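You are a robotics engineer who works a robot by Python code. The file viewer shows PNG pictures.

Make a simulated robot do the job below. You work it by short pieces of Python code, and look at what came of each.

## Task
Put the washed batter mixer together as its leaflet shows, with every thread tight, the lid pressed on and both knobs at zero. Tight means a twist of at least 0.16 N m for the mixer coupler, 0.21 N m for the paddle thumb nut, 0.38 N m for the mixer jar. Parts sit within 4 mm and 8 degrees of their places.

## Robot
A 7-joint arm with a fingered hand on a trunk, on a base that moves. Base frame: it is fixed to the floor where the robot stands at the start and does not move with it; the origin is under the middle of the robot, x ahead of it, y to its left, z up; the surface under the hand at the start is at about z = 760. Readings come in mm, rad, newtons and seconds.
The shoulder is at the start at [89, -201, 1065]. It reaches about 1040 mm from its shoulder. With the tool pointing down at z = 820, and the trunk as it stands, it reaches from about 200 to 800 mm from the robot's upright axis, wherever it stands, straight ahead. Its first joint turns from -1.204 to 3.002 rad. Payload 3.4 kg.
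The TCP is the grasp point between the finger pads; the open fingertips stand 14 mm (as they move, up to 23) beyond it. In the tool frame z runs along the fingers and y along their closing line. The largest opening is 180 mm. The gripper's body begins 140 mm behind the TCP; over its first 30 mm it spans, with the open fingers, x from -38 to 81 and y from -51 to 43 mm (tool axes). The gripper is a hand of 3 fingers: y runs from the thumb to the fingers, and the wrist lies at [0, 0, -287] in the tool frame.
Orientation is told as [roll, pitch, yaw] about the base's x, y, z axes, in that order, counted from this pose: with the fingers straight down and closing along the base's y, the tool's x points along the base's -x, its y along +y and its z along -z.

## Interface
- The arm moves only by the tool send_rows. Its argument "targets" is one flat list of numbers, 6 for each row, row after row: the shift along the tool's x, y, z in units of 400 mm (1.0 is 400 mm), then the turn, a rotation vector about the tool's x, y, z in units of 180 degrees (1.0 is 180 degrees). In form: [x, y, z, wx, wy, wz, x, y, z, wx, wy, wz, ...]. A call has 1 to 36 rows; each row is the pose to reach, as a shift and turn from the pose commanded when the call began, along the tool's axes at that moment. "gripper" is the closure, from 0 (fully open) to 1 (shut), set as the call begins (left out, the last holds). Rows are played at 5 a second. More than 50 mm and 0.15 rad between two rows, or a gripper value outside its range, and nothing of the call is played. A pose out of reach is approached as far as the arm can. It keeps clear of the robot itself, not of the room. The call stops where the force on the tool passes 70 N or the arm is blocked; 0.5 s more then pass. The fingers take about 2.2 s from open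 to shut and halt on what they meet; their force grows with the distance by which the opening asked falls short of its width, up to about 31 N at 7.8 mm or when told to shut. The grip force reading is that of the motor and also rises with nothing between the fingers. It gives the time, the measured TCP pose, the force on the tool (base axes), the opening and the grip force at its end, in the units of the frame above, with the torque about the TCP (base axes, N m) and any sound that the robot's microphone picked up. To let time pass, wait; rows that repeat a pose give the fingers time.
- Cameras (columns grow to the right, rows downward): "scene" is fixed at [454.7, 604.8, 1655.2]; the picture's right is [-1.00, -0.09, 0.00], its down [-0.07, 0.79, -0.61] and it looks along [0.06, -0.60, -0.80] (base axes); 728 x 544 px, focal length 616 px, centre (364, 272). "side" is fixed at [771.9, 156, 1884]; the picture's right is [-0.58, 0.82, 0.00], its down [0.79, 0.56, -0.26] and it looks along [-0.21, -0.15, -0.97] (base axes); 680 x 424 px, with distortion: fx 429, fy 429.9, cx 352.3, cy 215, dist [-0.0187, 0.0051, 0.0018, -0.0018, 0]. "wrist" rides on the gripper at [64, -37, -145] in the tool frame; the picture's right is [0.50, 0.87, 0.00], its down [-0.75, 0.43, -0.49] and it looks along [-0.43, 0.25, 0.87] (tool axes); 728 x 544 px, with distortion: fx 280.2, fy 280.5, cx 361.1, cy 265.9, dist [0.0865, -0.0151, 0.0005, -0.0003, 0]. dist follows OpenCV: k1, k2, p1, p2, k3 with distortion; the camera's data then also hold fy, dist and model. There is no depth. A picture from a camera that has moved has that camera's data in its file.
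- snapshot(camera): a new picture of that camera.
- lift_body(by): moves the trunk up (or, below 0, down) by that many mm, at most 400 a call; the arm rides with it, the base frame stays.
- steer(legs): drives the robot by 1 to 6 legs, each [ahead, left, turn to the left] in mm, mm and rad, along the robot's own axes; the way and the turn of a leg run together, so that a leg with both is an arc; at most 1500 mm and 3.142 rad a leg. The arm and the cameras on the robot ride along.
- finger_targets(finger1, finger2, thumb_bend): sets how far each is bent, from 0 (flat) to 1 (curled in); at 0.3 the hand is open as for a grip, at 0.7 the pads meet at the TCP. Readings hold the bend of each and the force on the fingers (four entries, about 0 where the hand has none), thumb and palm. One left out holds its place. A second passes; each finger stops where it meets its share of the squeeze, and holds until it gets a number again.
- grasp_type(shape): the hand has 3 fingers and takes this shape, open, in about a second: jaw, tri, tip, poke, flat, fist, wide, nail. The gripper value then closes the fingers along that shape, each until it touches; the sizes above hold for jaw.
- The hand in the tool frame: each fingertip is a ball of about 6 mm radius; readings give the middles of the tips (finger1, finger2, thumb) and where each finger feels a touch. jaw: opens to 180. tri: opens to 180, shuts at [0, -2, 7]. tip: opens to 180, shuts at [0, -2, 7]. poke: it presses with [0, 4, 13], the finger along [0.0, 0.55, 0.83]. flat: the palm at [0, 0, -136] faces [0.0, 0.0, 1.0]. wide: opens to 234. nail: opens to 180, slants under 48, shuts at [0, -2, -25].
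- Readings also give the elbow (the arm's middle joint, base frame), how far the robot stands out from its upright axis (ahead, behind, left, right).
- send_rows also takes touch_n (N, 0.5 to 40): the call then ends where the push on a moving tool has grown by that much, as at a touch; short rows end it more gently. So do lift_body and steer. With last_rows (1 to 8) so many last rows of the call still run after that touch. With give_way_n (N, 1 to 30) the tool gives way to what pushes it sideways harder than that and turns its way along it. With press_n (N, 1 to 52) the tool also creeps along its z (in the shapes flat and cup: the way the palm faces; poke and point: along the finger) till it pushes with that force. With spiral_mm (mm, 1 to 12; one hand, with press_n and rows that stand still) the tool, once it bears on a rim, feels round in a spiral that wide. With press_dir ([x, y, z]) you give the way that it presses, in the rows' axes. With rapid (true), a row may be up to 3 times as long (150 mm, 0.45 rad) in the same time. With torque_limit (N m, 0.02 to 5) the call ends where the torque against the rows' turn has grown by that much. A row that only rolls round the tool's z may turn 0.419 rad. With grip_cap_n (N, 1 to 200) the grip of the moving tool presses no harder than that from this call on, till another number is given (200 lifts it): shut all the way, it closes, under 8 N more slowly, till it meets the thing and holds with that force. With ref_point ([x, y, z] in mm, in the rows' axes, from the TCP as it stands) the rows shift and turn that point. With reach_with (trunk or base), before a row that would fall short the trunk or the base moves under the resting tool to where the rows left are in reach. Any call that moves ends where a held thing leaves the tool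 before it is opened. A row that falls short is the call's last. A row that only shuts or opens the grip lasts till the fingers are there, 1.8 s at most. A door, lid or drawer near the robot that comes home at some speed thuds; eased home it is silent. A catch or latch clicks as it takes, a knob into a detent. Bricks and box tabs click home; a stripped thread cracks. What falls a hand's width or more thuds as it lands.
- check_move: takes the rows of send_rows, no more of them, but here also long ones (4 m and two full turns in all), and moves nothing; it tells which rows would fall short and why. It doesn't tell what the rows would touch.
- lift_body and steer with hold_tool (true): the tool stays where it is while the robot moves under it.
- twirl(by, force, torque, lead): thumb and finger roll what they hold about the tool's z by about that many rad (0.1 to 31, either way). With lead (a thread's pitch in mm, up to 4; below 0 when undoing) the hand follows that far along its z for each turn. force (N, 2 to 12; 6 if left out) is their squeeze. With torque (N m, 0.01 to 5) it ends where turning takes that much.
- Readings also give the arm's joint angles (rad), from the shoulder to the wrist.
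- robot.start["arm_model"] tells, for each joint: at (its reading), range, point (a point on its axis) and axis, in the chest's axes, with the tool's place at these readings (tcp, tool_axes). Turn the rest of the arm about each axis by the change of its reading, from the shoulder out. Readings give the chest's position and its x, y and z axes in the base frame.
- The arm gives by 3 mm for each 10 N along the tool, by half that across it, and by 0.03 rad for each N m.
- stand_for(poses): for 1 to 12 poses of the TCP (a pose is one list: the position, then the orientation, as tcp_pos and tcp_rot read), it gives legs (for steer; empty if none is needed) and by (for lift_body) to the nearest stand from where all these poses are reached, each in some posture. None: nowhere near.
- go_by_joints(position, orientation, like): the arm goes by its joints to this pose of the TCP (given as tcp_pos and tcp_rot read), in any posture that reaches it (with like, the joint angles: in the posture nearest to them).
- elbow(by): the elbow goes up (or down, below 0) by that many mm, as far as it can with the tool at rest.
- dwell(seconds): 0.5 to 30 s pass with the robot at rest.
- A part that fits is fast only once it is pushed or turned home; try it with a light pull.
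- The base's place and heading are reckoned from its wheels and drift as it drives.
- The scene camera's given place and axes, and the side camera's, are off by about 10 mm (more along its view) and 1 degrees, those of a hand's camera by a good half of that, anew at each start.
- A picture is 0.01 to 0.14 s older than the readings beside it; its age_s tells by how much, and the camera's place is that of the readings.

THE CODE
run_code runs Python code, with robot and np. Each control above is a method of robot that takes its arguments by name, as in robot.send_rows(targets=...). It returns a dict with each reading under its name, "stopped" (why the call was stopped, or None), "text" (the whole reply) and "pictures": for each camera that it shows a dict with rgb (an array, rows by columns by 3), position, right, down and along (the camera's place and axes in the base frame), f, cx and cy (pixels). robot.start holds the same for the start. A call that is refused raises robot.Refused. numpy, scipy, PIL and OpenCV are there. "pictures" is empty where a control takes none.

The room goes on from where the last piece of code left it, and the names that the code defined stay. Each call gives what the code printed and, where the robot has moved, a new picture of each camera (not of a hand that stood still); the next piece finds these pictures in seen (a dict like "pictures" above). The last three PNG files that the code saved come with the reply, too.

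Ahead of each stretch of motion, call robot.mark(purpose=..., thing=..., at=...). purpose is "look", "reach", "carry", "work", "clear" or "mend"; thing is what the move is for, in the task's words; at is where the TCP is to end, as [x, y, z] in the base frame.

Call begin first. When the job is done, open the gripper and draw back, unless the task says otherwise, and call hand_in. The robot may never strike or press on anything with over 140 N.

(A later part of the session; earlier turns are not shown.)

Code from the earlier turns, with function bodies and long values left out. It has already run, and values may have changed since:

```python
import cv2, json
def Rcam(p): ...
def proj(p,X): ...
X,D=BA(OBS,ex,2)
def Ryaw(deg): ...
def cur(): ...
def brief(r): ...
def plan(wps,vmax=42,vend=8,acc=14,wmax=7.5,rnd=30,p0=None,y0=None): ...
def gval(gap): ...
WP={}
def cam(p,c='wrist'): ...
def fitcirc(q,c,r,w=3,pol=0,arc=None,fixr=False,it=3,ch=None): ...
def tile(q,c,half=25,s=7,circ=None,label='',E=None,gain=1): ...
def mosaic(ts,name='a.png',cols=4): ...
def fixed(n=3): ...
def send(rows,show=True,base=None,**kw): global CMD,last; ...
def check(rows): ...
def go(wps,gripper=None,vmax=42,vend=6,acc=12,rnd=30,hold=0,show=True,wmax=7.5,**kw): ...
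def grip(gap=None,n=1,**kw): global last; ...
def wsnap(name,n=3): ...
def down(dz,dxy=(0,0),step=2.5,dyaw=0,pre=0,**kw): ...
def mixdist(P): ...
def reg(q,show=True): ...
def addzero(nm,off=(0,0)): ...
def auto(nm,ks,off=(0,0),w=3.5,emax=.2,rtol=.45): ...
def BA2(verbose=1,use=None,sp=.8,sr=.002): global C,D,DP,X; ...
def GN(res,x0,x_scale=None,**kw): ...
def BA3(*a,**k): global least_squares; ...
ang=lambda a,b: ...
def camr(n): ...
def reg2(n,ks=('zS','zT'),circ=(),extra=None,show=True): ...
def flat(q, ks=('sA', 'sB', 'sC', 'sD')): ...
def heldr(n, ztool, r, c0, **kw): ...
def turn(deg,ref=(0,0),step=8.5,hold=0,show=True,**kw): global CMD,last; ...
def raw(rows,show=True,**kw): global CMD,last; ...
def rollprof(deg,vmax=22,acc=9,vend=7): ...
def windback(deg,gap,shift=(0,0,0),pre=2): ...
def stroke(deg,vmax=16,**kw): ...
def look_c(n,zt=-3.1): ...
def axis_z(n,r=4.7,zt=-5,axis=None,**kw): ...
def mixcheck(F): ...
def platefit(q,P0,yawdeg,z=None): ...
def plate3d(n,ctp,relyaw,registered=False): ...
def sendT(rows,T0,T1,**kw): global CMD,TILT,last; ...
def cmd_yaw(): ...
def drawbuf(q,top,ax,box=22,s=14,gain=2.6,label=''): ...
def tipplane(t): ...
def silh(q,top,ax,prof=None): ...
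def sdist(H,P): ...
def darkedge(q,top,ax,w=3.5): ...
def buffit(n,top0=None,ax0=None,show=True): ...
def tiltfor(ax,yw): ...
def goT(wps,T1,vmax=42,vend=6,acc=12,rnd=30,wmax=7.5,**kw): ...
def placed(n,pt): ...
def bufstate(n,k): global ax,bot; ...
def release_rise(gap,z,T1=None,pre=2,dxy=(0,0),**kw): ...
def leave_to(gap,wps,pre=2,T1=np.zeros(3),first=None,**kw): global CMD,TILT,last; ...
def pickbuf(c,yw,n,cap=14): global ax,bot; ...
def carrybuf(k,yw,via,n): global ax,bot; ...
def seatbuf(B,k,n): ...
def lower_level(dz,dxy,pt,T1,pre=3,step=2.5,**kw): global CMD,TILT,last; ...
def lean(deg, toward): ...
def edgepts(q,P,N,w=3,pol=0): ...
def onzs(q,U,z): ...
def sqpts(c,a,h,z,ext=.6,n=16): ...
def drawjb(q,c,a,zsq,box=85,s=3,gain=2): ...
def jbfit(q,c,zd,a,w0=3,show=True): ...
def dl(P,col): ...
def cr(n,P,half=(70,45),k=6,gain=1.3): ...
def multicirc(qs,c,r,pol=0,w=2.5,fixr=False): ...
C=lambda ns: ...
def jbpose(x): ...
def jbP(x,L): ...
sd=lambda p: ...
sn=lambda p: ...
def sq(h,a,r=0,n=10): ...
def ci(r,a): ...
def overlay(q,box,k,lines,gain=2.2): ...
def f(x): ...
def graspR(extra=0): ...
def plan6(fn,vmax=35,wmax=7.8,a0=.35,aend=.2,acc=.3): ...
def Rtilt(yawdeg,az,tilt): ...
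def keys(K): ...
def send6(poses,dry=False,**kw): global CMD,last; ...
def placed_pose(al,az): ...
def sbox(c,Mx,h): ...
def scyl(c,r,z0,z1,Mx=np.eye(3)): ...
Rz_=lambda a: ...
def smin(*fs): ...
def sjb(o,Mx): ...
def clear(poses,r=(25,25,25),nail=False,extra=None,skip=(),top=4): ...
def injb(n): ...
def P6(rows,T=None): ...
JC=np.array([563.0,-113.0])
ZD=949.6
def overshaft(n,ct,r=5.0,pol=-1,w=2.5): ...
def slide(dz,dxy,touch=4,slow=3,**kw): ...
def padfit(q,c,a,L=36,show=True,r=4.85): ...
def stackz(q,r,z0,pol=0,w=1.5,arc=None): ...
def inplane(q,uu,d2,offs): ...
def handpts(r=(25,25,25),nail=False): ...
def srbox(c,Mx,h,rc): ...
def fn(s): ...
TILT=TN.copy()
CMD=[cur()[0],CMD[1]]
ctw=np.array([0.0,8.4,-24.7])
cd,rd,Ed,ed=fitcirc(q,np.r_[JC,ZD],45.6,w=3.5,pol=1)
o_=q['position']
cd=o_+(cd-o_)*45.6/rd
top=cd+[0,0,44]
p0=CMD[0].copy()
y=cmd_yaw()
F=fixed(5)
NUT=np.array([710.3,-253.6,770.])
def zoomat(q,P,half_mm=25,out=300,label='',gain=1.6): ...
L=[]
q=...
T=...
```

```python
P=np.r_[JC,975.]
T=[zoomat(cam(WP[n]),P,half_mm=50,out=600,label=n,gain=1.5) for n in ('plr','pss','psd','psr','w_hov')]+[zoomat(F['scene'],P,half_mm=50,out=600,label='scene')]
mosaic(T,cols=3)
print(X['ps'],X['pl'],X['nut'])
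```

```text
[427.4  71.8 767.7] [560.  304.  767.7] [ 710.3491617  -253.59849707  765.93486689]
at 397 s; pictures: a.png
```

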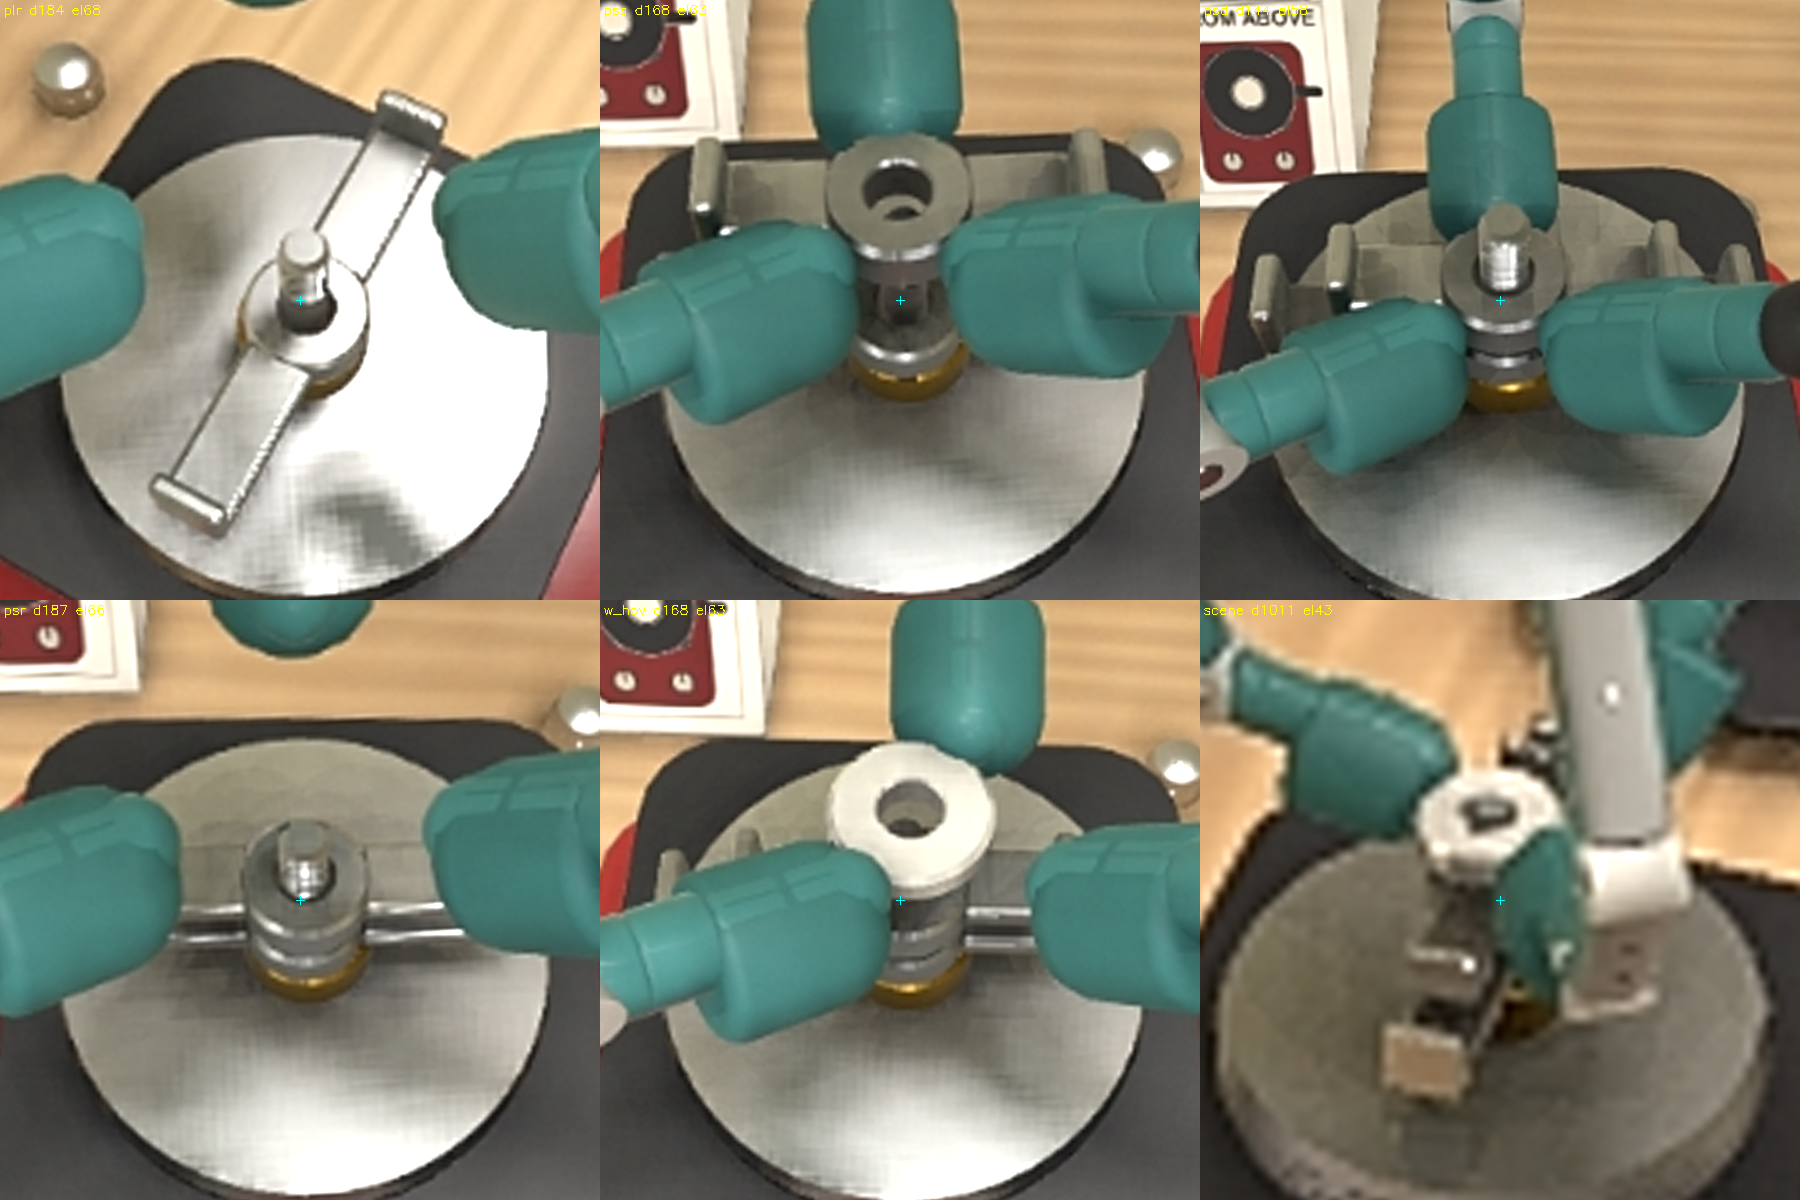

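```python
robot.mark(purpose="carry",thing="washer",at=(cur()[0]+[0,0,-4.5]).tolist())
p0=CMD[0].copy(); y=cmd_yaw()
r=send([(p0+[0,0,-z],y) for z in (1.5,3,4.5)],touch_n=2.5)
off,ct,T=overshaft('w_on2',ctw,r=11.8,pol=1,w=1.5); mosaic(T)
```

```text
t 398.4 stop: None | p [559.3, -120.5, 964.7] rot [ -1.9   0.1 -39.9] F [-0.5, -1.0, 0.0] T [-0.01, -0.02, 0.03] gap 26.5 ff 4.2
   tips [[16.1, 7.8, -26.2], [-17.2, 8.3, -26.4], [-0.1, -16.7, -26.2]] fF [2.2, 2.1, 0.0, 0.0, 0.0, 0.0] q [1.382, 1.093, -1.316, 2.1, 1.515, -1.709, 0.12]
   > touch: [[11.6, 9.3, -23.5], [-11.7, 8.2, -23.8], -]
   > joints allow a turn about the tool's z of: [2.793, -2.967]
   err [ 0.7 -0.5  0.9]
held [  0.47   8.19 -24.69] r 11.75 e 0.11 65 | disc [ 564.34 -113.67  949.82] e 0.08 49 | off [-0.25  0.52] top over disc 39.0
at 398 s; pictures: scene, wrist, side, a.png
```

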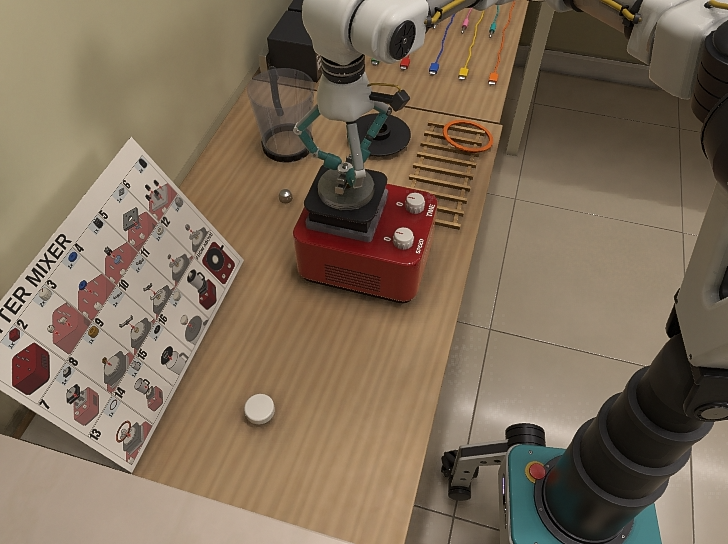

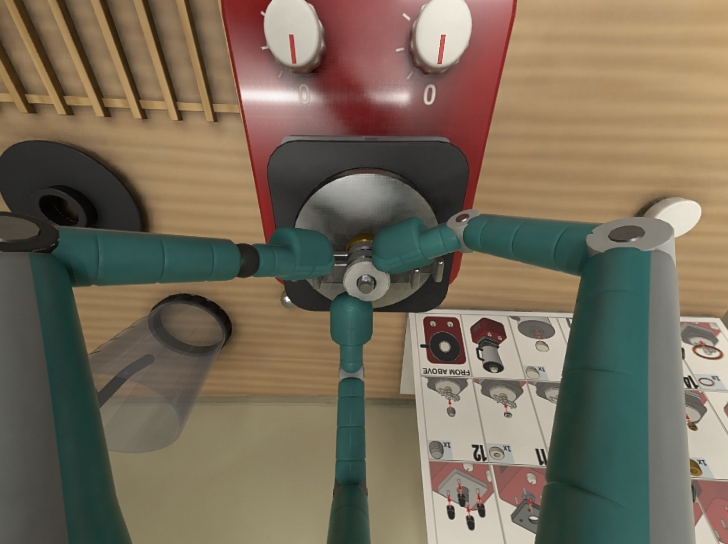

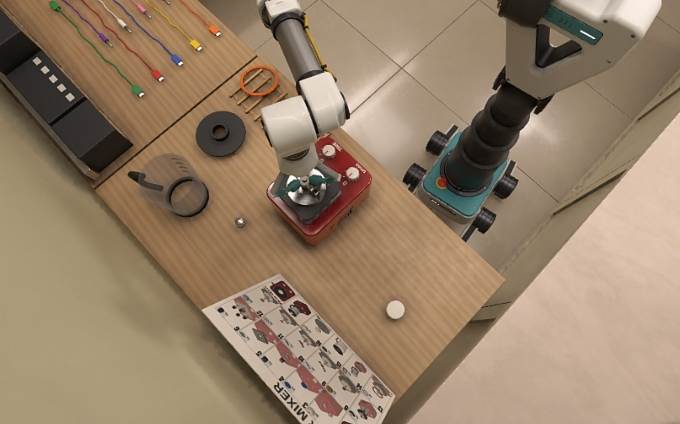

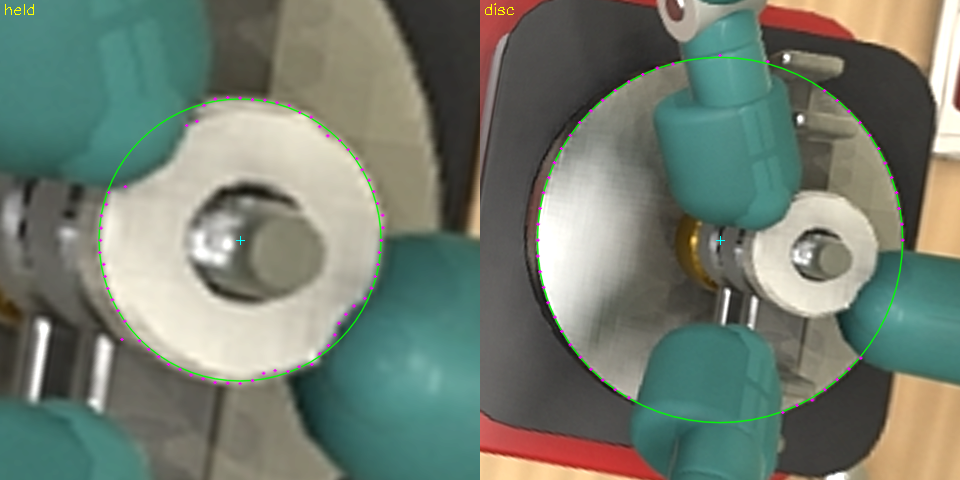

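```python
robot.mark(purpose="clear",thing="washer",at=[559,-120,1022])
r=release_rise(36,1022,pre=2,grip_cap_n=12)
print(cur()[0])
if cur()[0][2]>1015:
    robot.mark(purpose="reach",thing="paddle thumb nut",at=[710,-253,800])
    last=robot.grasp_type(shape='tip'); brief(last)
wsnap('w_rel'); q=cam(WP['w_rel'])
print(stackz(q,11.8,33,pol=1)); 
mosaic([zoomat(q,np.r_[JC,975.],half_mm=50,out=900,gain=1.5),zoomat(fixed(5)['scene'],np.r_[JC,975.],half_mm=50,out=900,gain=1.5)])
```

```text
t 400.7 stop: None | p [558.7, -121.4, 1021.2] rot [ -1.8   0.1 -39.9] F [0.0, 0.5, 0.3] T [-0.03, 0.0, 0.01] gap 36.6 ff 0.1
   tips [[21.4, 11.8, -24.4], [-21.5, 12.0, -25.1], [-0.2, -23.8, -25.1]] fF [0.1, 0.1, 0.0, 0.1, 0.0, 0.1] q [1.463, 1.08, -1.251, 2.091, 1.614, -1.81, 0.133]
   > joints allow a turn about the tool's z of: [2.793, -2.967]
   err [ 0.1 -1.4 -0.8]
[ 558.7 -121.4 1021.2]
t 401.6 stop: None | p [558.7, -121.6, 1021.6] rot [ -1.9   0.1 -39.9] F [0.1, 0.0, 0.1] T [0.01, -0.02, 0.01] gap 179.1 ff 0.0
   tips [[82.6, 48.7, 6.9], [-82.5, 48.0, 7.3], [-0.3, -94.3, 7.6]] fF [0.0, 0.0, 0.0, 0.0, 0.1, 0.0] q [1.464, 1.08, -1.251, 2.091, 1.616, -1.81, 0.133]
(array([ 565.30966754, -115.00107473,  984.9704603 ]), 36.36274345578681, 11.92071567667318, 0.11477105009017308)
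at 402 s; pictures: scene, wrist, side, a.png
```

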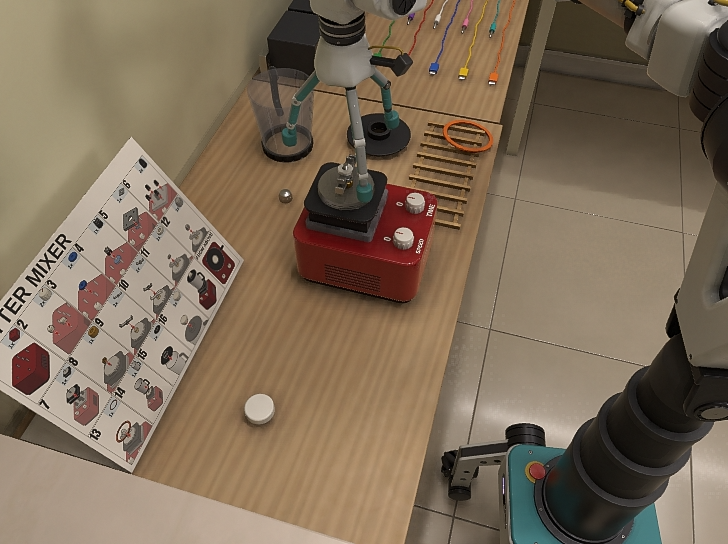

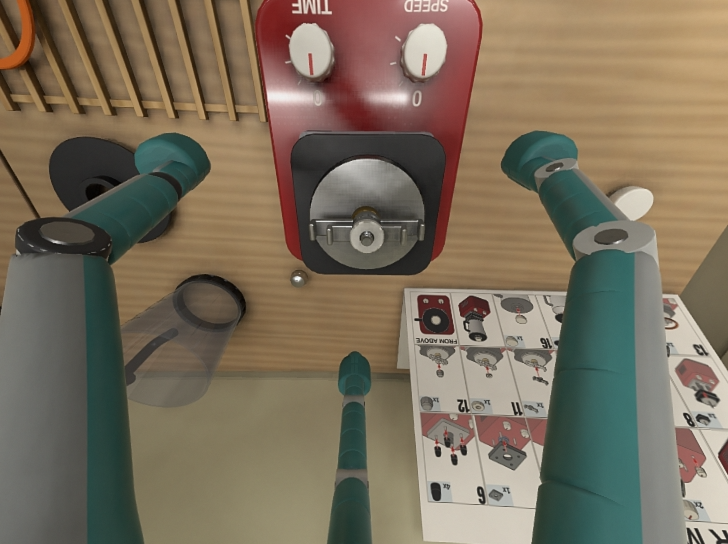

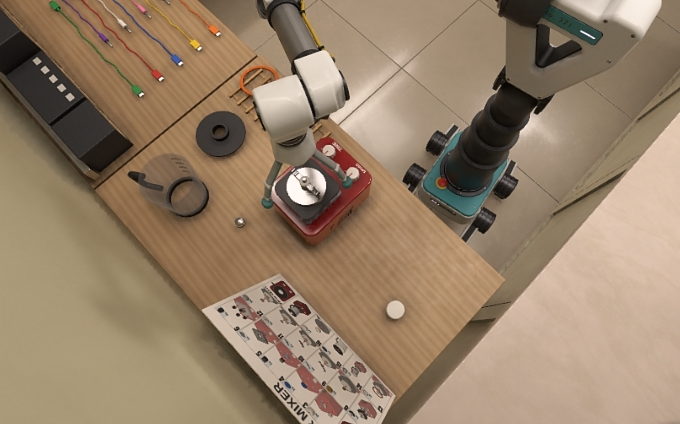

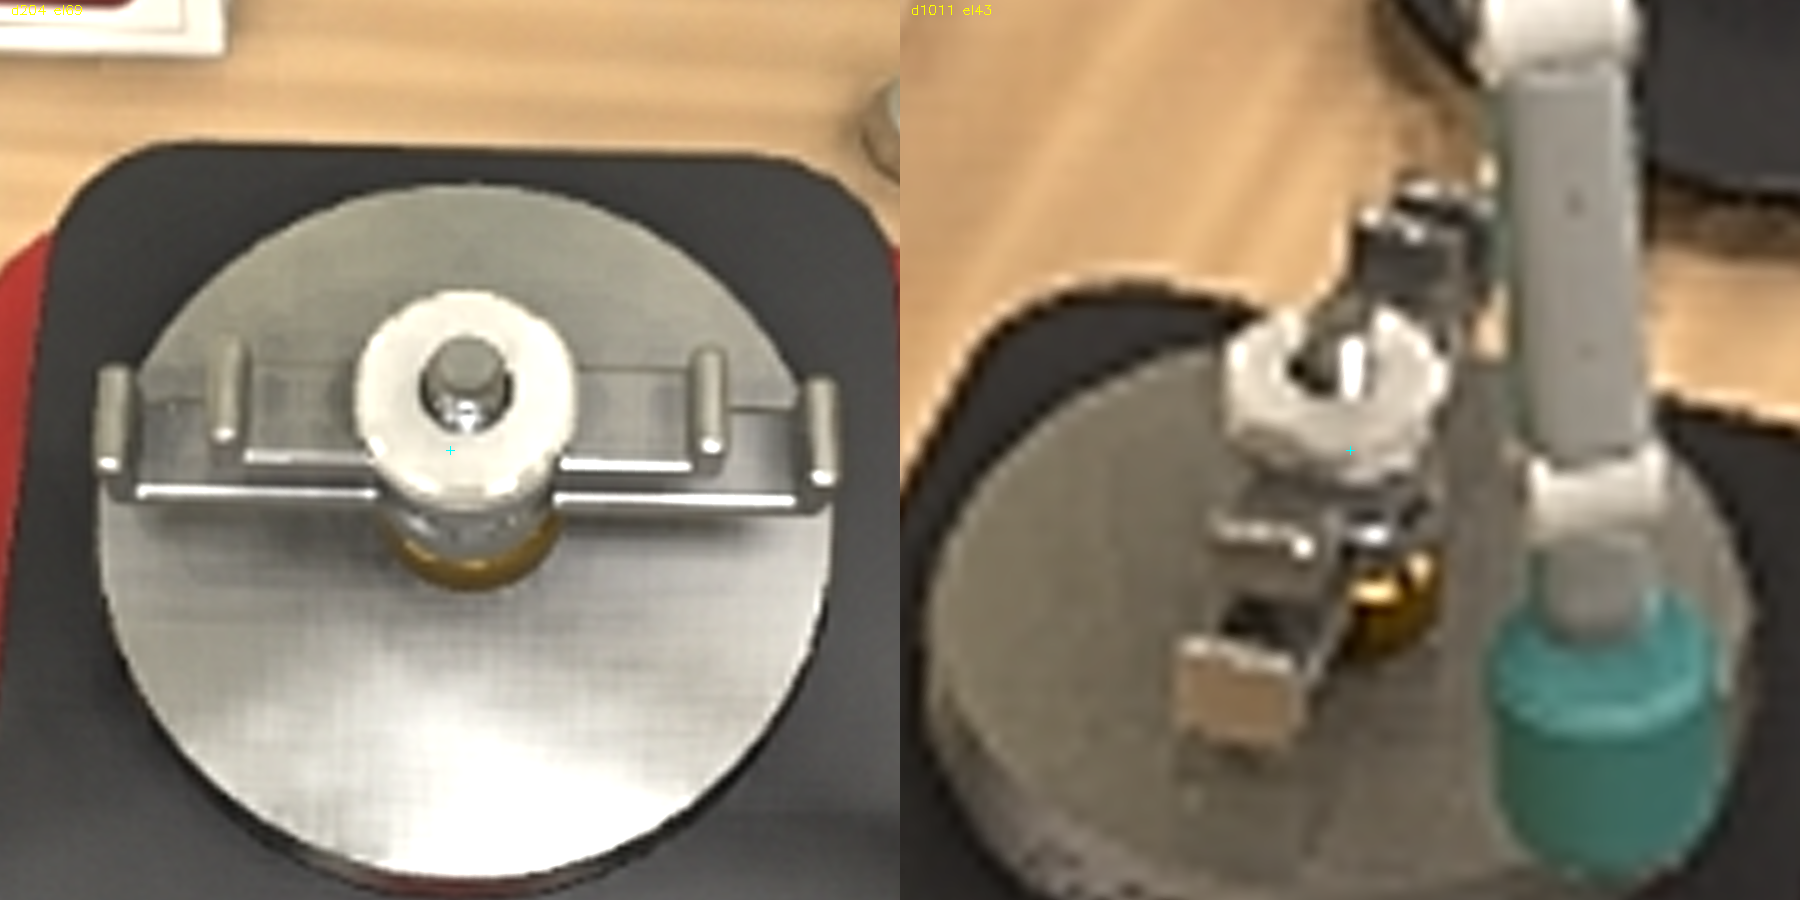

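```python
F=fixed(8)
def circ3(c,r,a0=0,a1=360): a=np.radians(np.linspace(a0,a1,73)); return np.c_[c[0]+r*np.cos(a),c[1]+r*np.sin(a),np.full(73,c[2])]
def zoomov(q,P,lines,half_mm=30,out=900,gain=1.5,label=''):
    im=zoomat(q,P,half_mm,out,label,gain); o=q['position']; d=np.linalg.norm(P-o); n=(P-o)/d
    a=np.cross(n,[0,0,1.]); a/=np.linalg.norm(a); b=np.cross(a,n)
    for L,col in lines:
        V=np.array(L)-o; G=o+V*(d/(V@n))[:,None]-P
        pts=np.c_[(G@a+half_mm)/(2*half_mm)*out-.5,(half_mm-G@b)/(2*half_mm)*out-.5]
        cv2.polylines(im,[(pts*16).astype(np.int32)],False,col,1,cv2.LINE_AA,4)
    return im
T=[]
for q in (cam(WP['w_rel']),cam(WP['psr']),F['scene']):
    cd,rd,Ed,ed=fitcirc(q,np.r_[JC,ZD],45.6,w=3.5,pol=1); o_=q['position']
    if q is not F['scene']: cd=o_+(cd-o_)*45.6/rd
    print(np.round(cd,1),round(rd,2),ed)
    az=np.degrees(np.arctan2(*(o_-cd)[1::-1]))
    L=[(circ3(cd,45.6),(0,255,0))]+[(circ3(cd+[0,0,h],11,az-25,az+25),(255,0,0) if h%8==0 else (0,200,255)) for h in range(0,41,4)]+[(circ3(cd+[0,0,44],3.2),(255,0,255))]
    T.append(zoomov(q,cd+[0,0,18],L,half_mm=30,out=660))
mosaic(T)
print(X['sp'],X['spc'])
```

```text
[ 565.3 -115.1  948.6] 45.39 0.09503589183825767
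[ 564.4 -113.9  949.7] 45.63 0.025924961468788865
[ 564.3 -114.4  949.6] 45.7 0.2231361962489089
[ 563.45903562 -114.63820019  905.6831071 ] [631.4 292.4 770.2]
at 402 s; pictures: a.png
```

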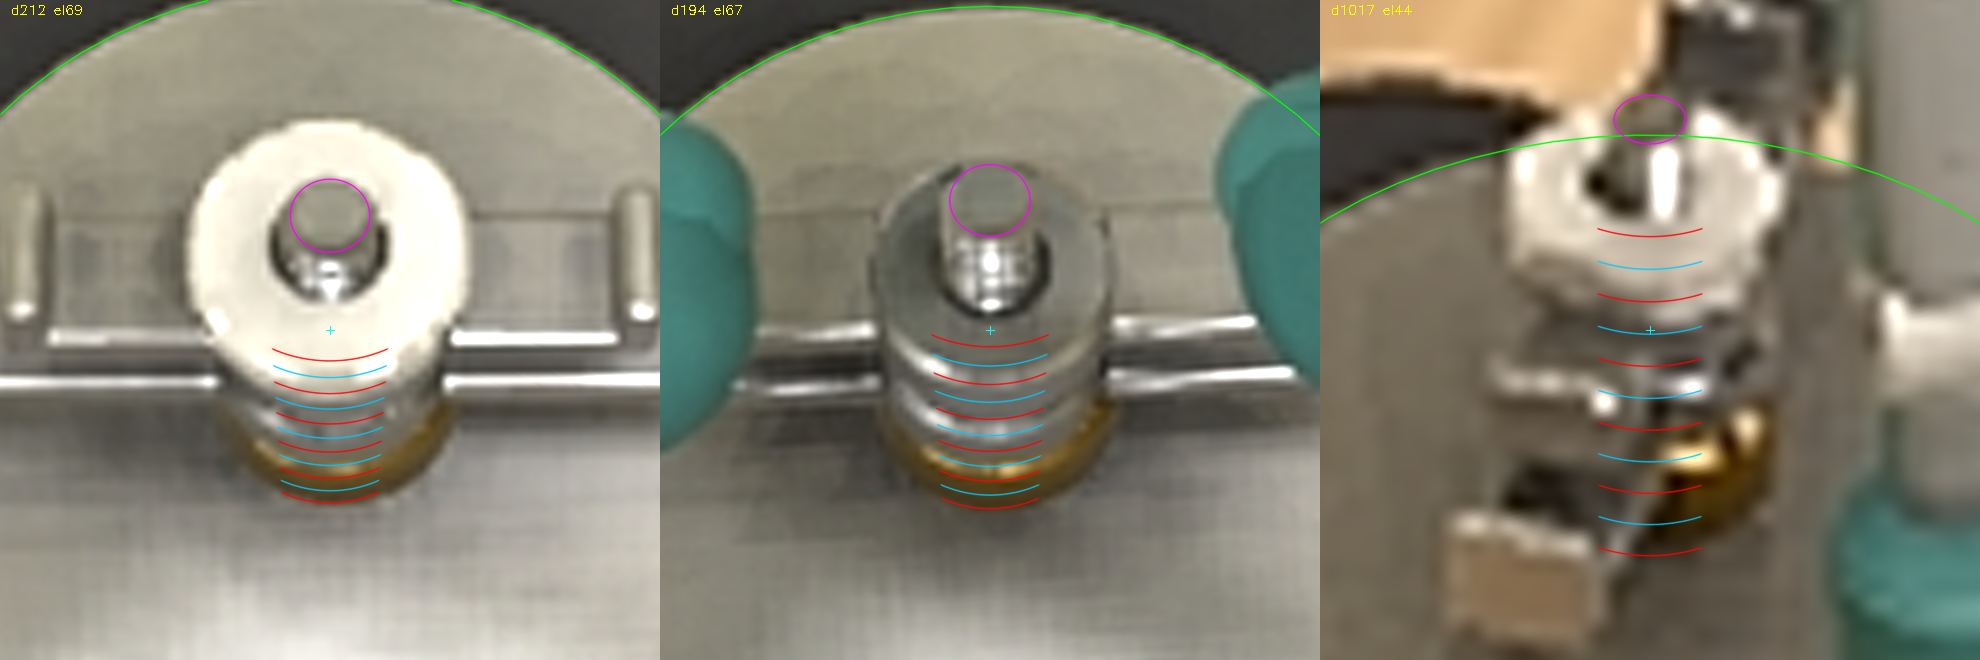

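```python
TILT_save=TILT.copy(); TILT=np.zeros(3)
NUT=np.array([710.3,-253.4])
for y_ in range(-40,131,20):
    print(y_,end=' '); clear([(np.r_[NUT,776.],y_)],r=(30,30,30),skip=('table','nut','wash'),top=3)
TILT=TILT_save
for y_ in (30,50):
    wps=[((600,-150,1022),-25),((712,-255,1000),y_-25),(np.r_[NUT,805],y_)]
    rows=plan(wps,vmax=42,vend=6,acc=12,rnd=60,p0=CMD[0],y0=cmd_yaw()); print(len(rows),check(rows))
    n=len(rows)
    for i,r_ in enumerate(rows):
        rr=max(31,96-(i*0.2)/2.2*90); print(np.round(r_[0]),round(r_[1]),round(rr),end=' '); clear([r_],r=(rr,)*3,skip=('wash',),top=2)
```

```text
-40 clearance [('jb', (37.1, 0, 60)), ('mixer', (37.2, 0, 60)), ('jar', (44.8, 0, 54))]
-20 clearance [('jar', (21.8, 0, 54)), ('mixer', (27.2, 0, 14)), ('jb', (63.1, 0, 60))]
0 clearance [('jar', (7.3, 0, 54)), ('mixer', (19.4, 0, 14)), ('jb', (68.9, 0, 16))]
20 clearance [('jar', (7.3, 0, 54)), ('mixer', (30.9, 0, 14)), ('jb', (78.1, 0, 18))]
40 clearance [('jar', (7.1, 0, 60)), ('mixer', (53.5, 0, 14)), ('jb', (79.0, 0, 62))]
60 clearance [('jar', (-9.1, 0, 60)), ('mixer', (70.9, 0, 34)), ('jb', (79.0, 0, 62))]
80 clearance [('jar', (-9.1, 0, 60)), ('mixer', (46.8, 0, 34)), ('jb', (79.0, 0, 62))]
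100 clearance [('jar', (6.9, 0, 60)), ('mixer', (27.2, 0, 34)), ('jb', (70.5, 0, 36))]
120 clearance [('jar', (7.3, 0, 14)), ('mixer', (19.4, 0, 34)), ('jb', (68.9, 0, 36))]
14 every row is in reach
[ 564. -124. 1022.] -38 96 clearance [('stack', (52.6, 0, 0)), ('jb', (67.6, 0, 0))]
[ 575. -132. 1022.] -34 88 clearance [('stack', (38.3, 0, 0)), ('jb', (55.8, 0, 0))]
[ 593. -146. 1021.] -28 80 clearance [('stack', (20.2, 0, 0)), ('jb', (29.1, 0, 0))]
[ 616. -166. 1018.] -21 71 clearance [('jb', (7.0, 0, 0)), ('stack', (14.4, 0, 0))]
[ 642. -189. 1014.] -14 63 clearance [('stack', (28.8, 0, 2)), ('jb', (32.6, 0, 4))]
[ 668. -214. 1009.] -7 55 clearance [('jb', (58.1, 0, 0)), ('stack', (59.8, 0, 4))]
[ 691. -236.  998.] 0 47 clearance [('jar', (65.7, 0, 44)), ('jb', (65.7, 0, 0))]
[ 707. -250.  973.] 7 39 clearance [('jar', (44.3, 0, 44)), ('jb', (75.2, 0, 4))]
[ 711. -254.  935.] 13 31 clearance [('jar', (26.2, 0, 52)), ('jb', (70.1, 0, 12))]
[ 711. -254.  895.] 18 31 clearance [('jar', (7.6, 0, 54)), ('jb', (54.6, 0, 14))]
[ 711. -254.  856.] 23 31 clearance [('jar', (10.2, 0, 54)), ('mixer', (46.1, 0, 13))]
[ 710. -254.  828.] 27 31 clearance [('jar', (12.7, 0, 54)), ('nut', (26.4, 0, 20))]
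[ 710. -253.  811.] 29 31 clearance [('nut', (13.5, 0, 20)), ('jar', (14.4, 0, 54))]
[ 710. -253.  805.] 30 31 clearance [('nut', (10.7, 0, 20)), ('jar', (15.0, 0, 54))]
16 every row is in reach
[ 565. -124. 1022.] -38 96 clearance [('stack', (52.3, 0, 0)), ('jb', (67.4, 0, 0))]
[ 576. -133. 1022.] -34 88 clearance [('stack', (37.6, 0, 0)), ('jb', (54.7, 0, 0))]
[ 593. -146. 1021.] -27 80 clearance [('stack', (20.3, 0, 0)), ('jb', (28.7, 0, 0))]
[ 611. -161. 1019.] -20 71 clearance [('jb', (7.3, 0, 0)), ('stack', (15.2, 0, 0))]
[ 629. -177. 1016.] -12 63 clearance [('stack', (18.2, 0, 0)), ('jb', (19.1, 0, 3))]
[ 645. -193. 1013.] -5 55 clearance [('stack', (35.2, 0, 4)), ('jb', (46.0, 0, 4))]
[ 662. -208. 1010.] 3 47 clearance [('jb', (59.2, 0, 0)), ('stack', (59.8, 0, 4))]
[ 679. -224. 1006.] 10 39 clearance [('jb', (67.0, 0, 0)), ('stack', (87.6, 0, 6))]
[ 693. -238.  996.] 18 31 clearance [('jar', (74.5, 0, 44)), ('jb', (80.7, 0, 1))]
[ 706. -249.  978.] 25 31 clearance [('jar', (55.6, 0, 46)), ('jb', (86.7, 0, 4))]
[ 711. -254.  943.] 32 31 clearance [('jar', (36.1, 0, 52)), ('jb', (86.0, 0, 11))]
[ 711. -254.  901.] 38 31 clearance [('jar', (21.7, 0, 54)), ('mixer', (73.6, 0, 4))]
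[ 711. -254.  859.] 43 31 clearance [('jar', (26.8, 0, 54)), ('nut', (55.5, 0, 20))]
[ 711. -254.  829.] 47 31 clearance [('jar', (13.1, 0, 60)), ('nut', (27.7, 0, 20))]
[ 710. -253.  811.] 49 31 clearance [('jar', (1.7, 0, 60)), ('nut', (13.8, 0, 20))]
[ 710. -253.  805.] 50 31 clearance [('jar', (-0.1, 0, 60)), ('nut', (10.8, 0, 20))]
at 402 s; pictures: scene, wrist, side
```

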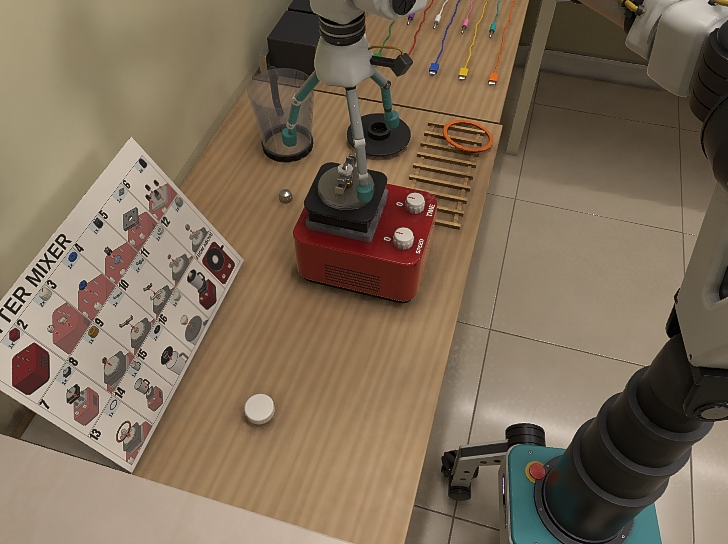

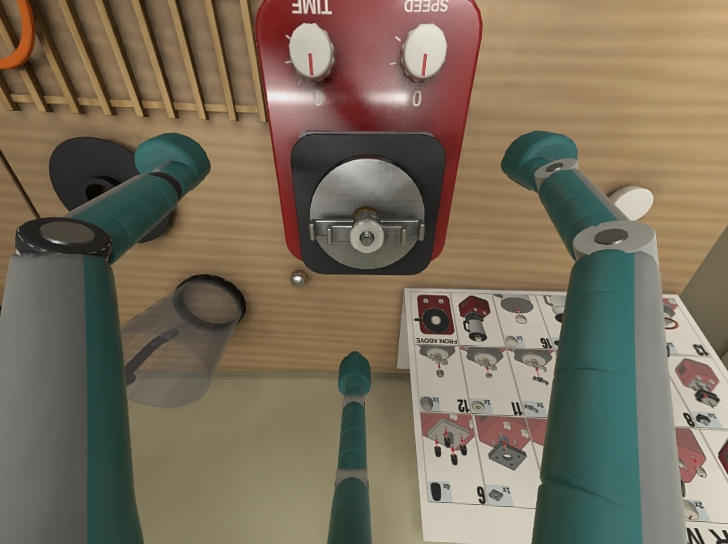

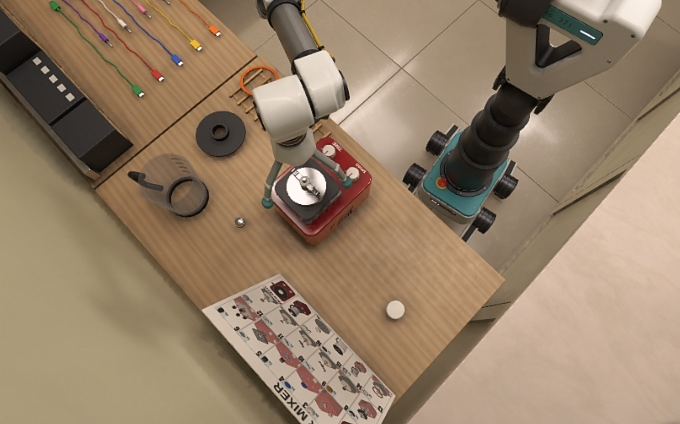

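```python
robot.mark(purpose="reach",thing="paddle thumb nut",at=[710.3,-253.4,800])
wps=[((600,-155,1034),-40),((710,-252,1020),-40),(np.r_[NUT,802],-40)]
rows=plan(wps,vmax=42,vend=6,acc=12,rnd=60,p0=CMD[0],y0=cmd_yaw())
for i,r_ in enumerate(rows):
    rr=max(29,96-(i*0.2)/2.2*90); print(np.round(r_[0]),round(r_[1]),round(rr),end=' '); clear([r_],r=(rr,)*3,skip=('wash',),top=2)
r=goT(wps,np.zeros(3),rnd=60,gripper=float(gval(46)))
wsnap('nuth'); q=cam(WP['nuth'])
mosaic([zoomat(q,np.r_[NUT,768.],half_mm=22,out=880,gain=1.5)])
```

```text
[ 567. -127. 1024.] -40 96 clearance [('stack', (49.2, 0, 0)), ('jb', (67.6, 0, 0))]
[ 584. -142. 1029.] -40 88 clearance [('stack', (33.5, 0, 0)), ('jb', (48.0, 0, 0))]
[ 610. -164. 1031.] -40 80 clearance [('stack', (27.3, 0, 0)), ('jb', (29.4, 0, 0))]
[ 640. -190. 1029.] -40 71 clearance [('jb', (47.1, 0, 3)), ('stack', (49.5, 0, 0))]
[ 670. -217. 1025.] -40 63 clearance [('jb', (76.5, 0, 0)), ('stack', (80.8, 0, 4))]
[ 697. -241. 1009.] -40 55 clearance [('jar', (83.8, 0, 40)), ('jb', (84.5, 0, 0))]
[ 709. -252.  973.] -40 47 clearance [('jar', (57.6, 0, 44)), ('jb', (80.6, 0, 4))]
[ 710. -253.  933.] -40 39 clearance [('jar', (53.3, 0, 52)), ('jb', (76.0, 0, 11))]
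[ 710. -253.  893.] -40 31 clearance [('jar', (45.9, 0, 54)), ('jb', (64.1, 0, 14))]
[ 710. -253.  853.] -40 29 clearance [('jar', (45.7, 0, 54)), ('nut', (50.3, 0, 20))]
[ 710. -253.  825.] -40 29 clearance [('nut', (23.5, 0, 20)), ('jar', (45.6, 0, 54))]
[ 710. -253.  808.] -40 29 clearance [('nut', (10.4, 0, 20)), ('table', (32.9, 0, 0))]
[ 710. -253.  802.] -40 29 clearance [('nut', (7.9, 0, 20)), ('table', (27.2, 0, 0))]
t 404.7 stop: None | p [711.1, -253.1, 801.5] rot [ -0.1  -0.1 -39.9] F [-0.3, 0.6, -0.4] T [0.01, -0.02, 0.02] gap 44.4 ff 0.0
   tips [[25.7, 14.3, 7.1], [-24.9, 13.6, 6.7], [0.0, -29.1, 7.4]] fF [0.0, 0.0, 0.0, 0.0, 0.1, 0.0] q [1.218, 0.84, -1.375, 1.229, 1.353, -1.398, -0.487]
   > joints allow a turn about the tool's z of: [3.491, -2.443]
   err [ 0.8  0.3 -0.5]
at 405 s; pictures: scene, wrist, side, a.png
```

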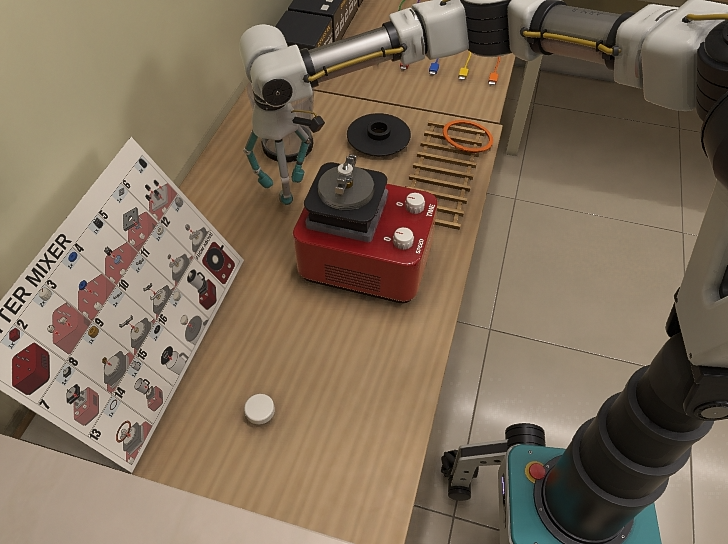

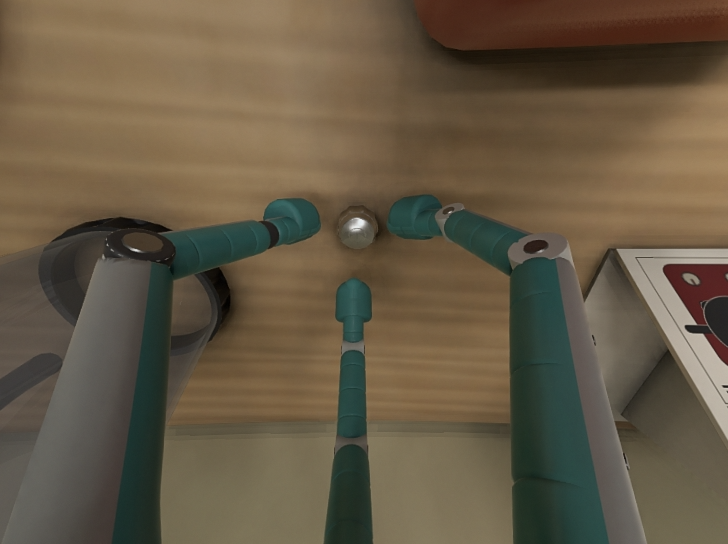

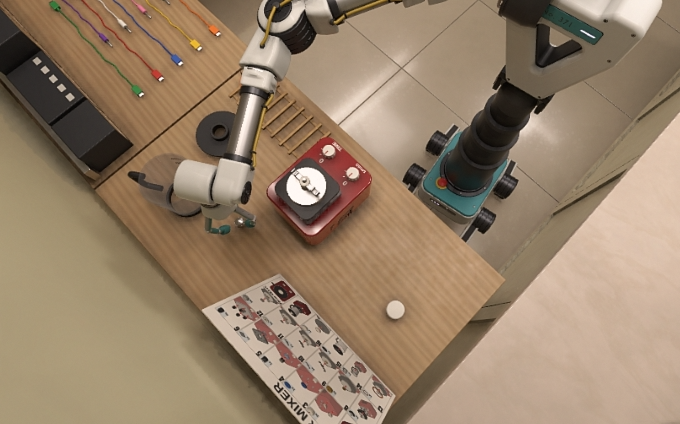

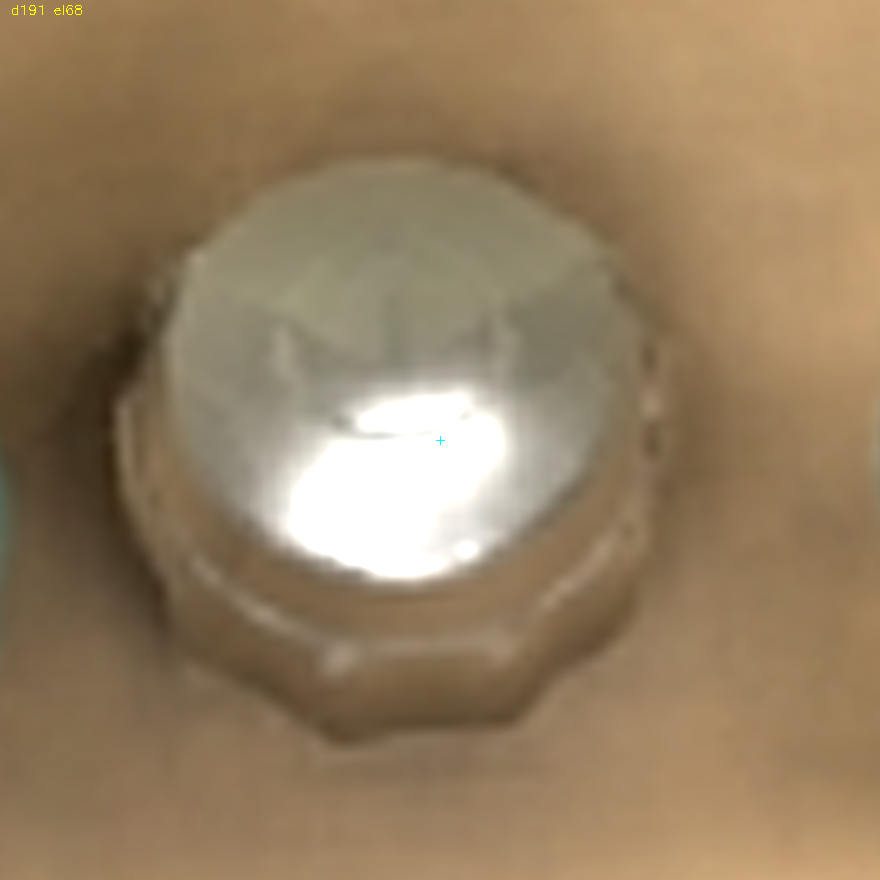

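```python
robot.mark(purpose="reach",thing="paddle thumb nut",at=[711.3,-251.2,776.5])
p0=CMD[0].copy(); d=np.array([.2,1.9,0])
r=send([(p0+d*f-[0,0,z],-40) for f,z in ((.6,5),(1,13),(1,20),(1,24),(1,25))],gripper=float(gval(38)))
r=grip(None,grip_cap_n=10)
wsnap('nutg'); q=cam(WP['nutg']); p_,R_=q['tcp']
c=np.r_[p_[:2],759.8]
mosaic([zoomov(q,c+[0,0,8],[(circ3(c,13.9),(0,255,0)),(circ3(c+[0,0,13],13.9),(255,0,0))],half_mm=22,out=880)])
```

```text
t 406.7 stop: None | p [711.9, -253.4, 776.6] rot [ -0.1  -0.1 -39.9] F [0.9, -0.1, 0.3] T [0.03, 0.04, 0.01] gap 35.4 ff 0.0
   tips [[21.3, 11.5, 7.7], [-21.9, 13.5, 6.3], [-0.1, -25.4, 8.2]] fF [0.0, 0.0, 0.1, 0.0, 0.0, 0.0] q [1.183, 0.817, -1.377, 1.194, 1.34, -1.36, -0.497]
   > joints allow a turn about the tool's z of: [3.491, -2.443]
   err [ 1.4 -1.9 -0.4]
t 407.8 stop: None | p [711.9, -253.5, 776.8] rot [ -0.1  -0.1 -39.9] F [-0.9, 1.0, 0.5] T [0.02, 0.0, 0.0] gap 23.3 ff 7.1
   tips [[16.5, 10.5, 8.2], [-15.5, 8.5, 7.8], [-0.5, -17.8, 7.0]] fF [5.7, 3.9, 0.0, 0.1, 5.6, 0.0] q [1.183, 0.819, -1.377, 1.194, 1.34, -1.36, -0.497]
   > mean force: [-0.14, 0.1, 0.02]
   > touch: [[11.3, 7.2, 7.7], [-12.1, 6.9, 6.7], [0.2, -14.1, 8.3]]
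   > joints allow a turn about the tool's z of: [3.491, -2.443]
at 408 s; pictures: scene, wrist, side, a.png
```

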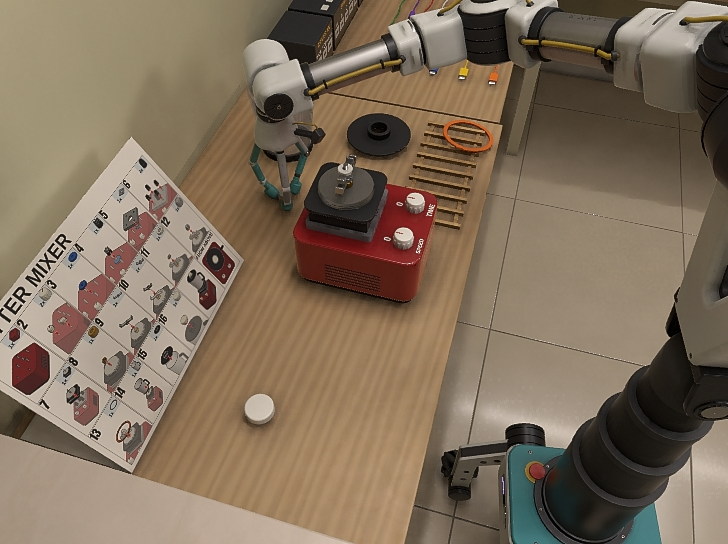

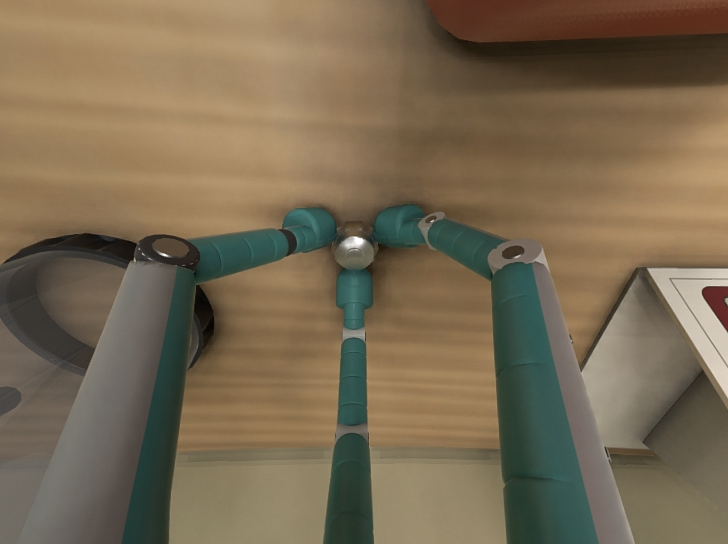

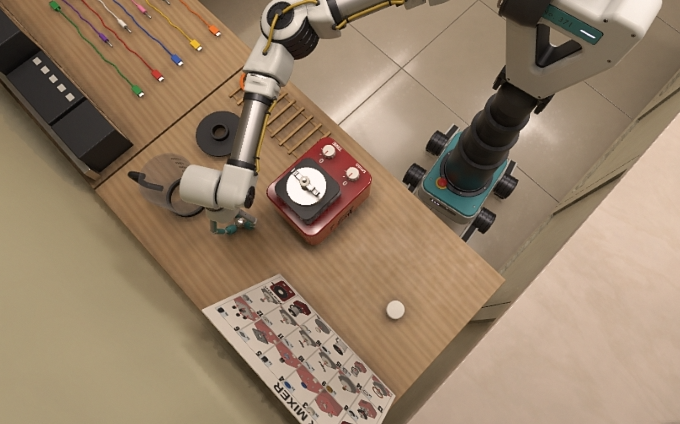

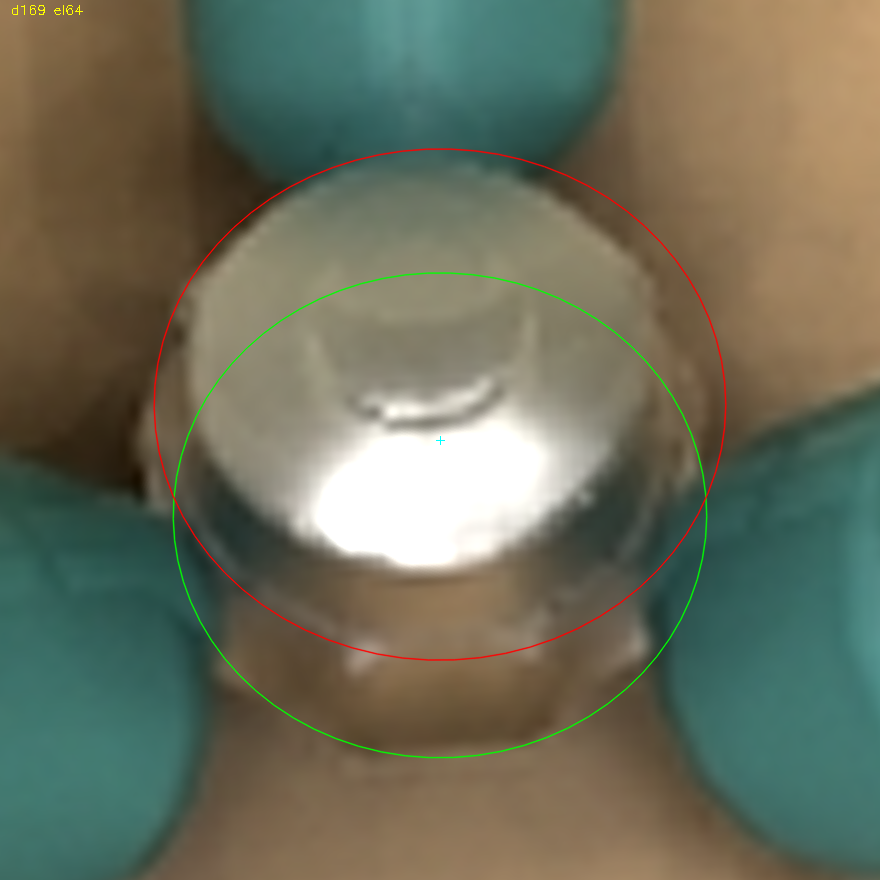

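```python
ctn=np.array([.45,.82,17.0]); yw=70
hov=np.r_[564.3,-114.0,999.5]-Ryaw(yw)@ctn
wps=[((711,-252,900),-40),((705,-247,1036),-25),(np.r_[hov[:2],1036],yw-8),(hov,yw)]
rows=plan(wps,vmax=42,vend=4,acc=12,rnd=50,wmax=8,p0=CMD[0],y0=cmd_yaw()); print(len(rows),hov)
clear(P6(rows[:-3]),r=(19,19,19),skip=('table','nut','wash'),extra=np.array([[0,0,4,14]]))
robot.mark(purpose="carry",thing="paddle thumb nut",at=hov.tolist())
r=go(wps,vmax=42,vend=4,acc=12,rnd=50,wmax=8)
def nutoff(n,ct):
    wsnap(n); q=cam(WP[n]); p_,R_=q['tcp']
    cd,rd,Ed,ed=fitcirc(q,np.r_[JC,ZD],45.6,w=3.5,pol=1); o_=q['position']; cd2=o_+(cd-o_)*45.6/rd
    c=p_+R_@ct; print('disc',np.round(cd2,2),'e',round(ed,2),len(Ed),'nut bottom - disc',np.round(c-cd2,2))
    return c-cd2,[zoomov(q,c+[0,0,8],[(circ3(c,13.9),(0,255,0)),(circ3(c+[0,0,13],13.9),(255,0,0))],half_mm=22,out=600),tile(q,cd,60,5,[(cd,rd)],'disc',Ed,gain=1.5)]
off,T=nutoff('nuts',ctn); mosaic(T)
```

```text
21 [ 565.22445701 -113.85759484 1016.5       ]
clearance [('jb', (17.2, 17, 77)), ('stack', (24.9, 17, 77)), ('jar', (45.7, 3, 54)), ('mixer', (46.7, 0, 60))]
t 412.4 stop: None | p [564.6, -114.2, 1017.1] rot [ 0.1 -0.3 70. ] F [0.5, -0.3, -0.9] T [-0.01, 0.01, -0.04] gap 22.9 ff 9.9
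   tips [[16.2, 9.1, 8.1], [-14.6, 9.4, 5.9], [-0.1, -17.6, 7.3]] fF [10.1, 8.4, 0.1, 0.0, 10.1, 0.0] q [1.429, 1.082, -1.244, 2.091, 1.588, -1.765, -1.792]
   > touch: [[13.5, 7.3, 6.8], [-11.3, 6.3, 7.4], [-0.2, -13.3, 6.8]]
   > joints allow a turn about the tool's z of: [4.712, -1.047]
   err [-0.6 -0.3  0.6]
disc [ 564.4  -113.1   947.39] e 0.03 44 nut bottom - disc [ 0.08 -0.85 50.23]
at 412 s; pictures: scene, wrist, side, a.png
```

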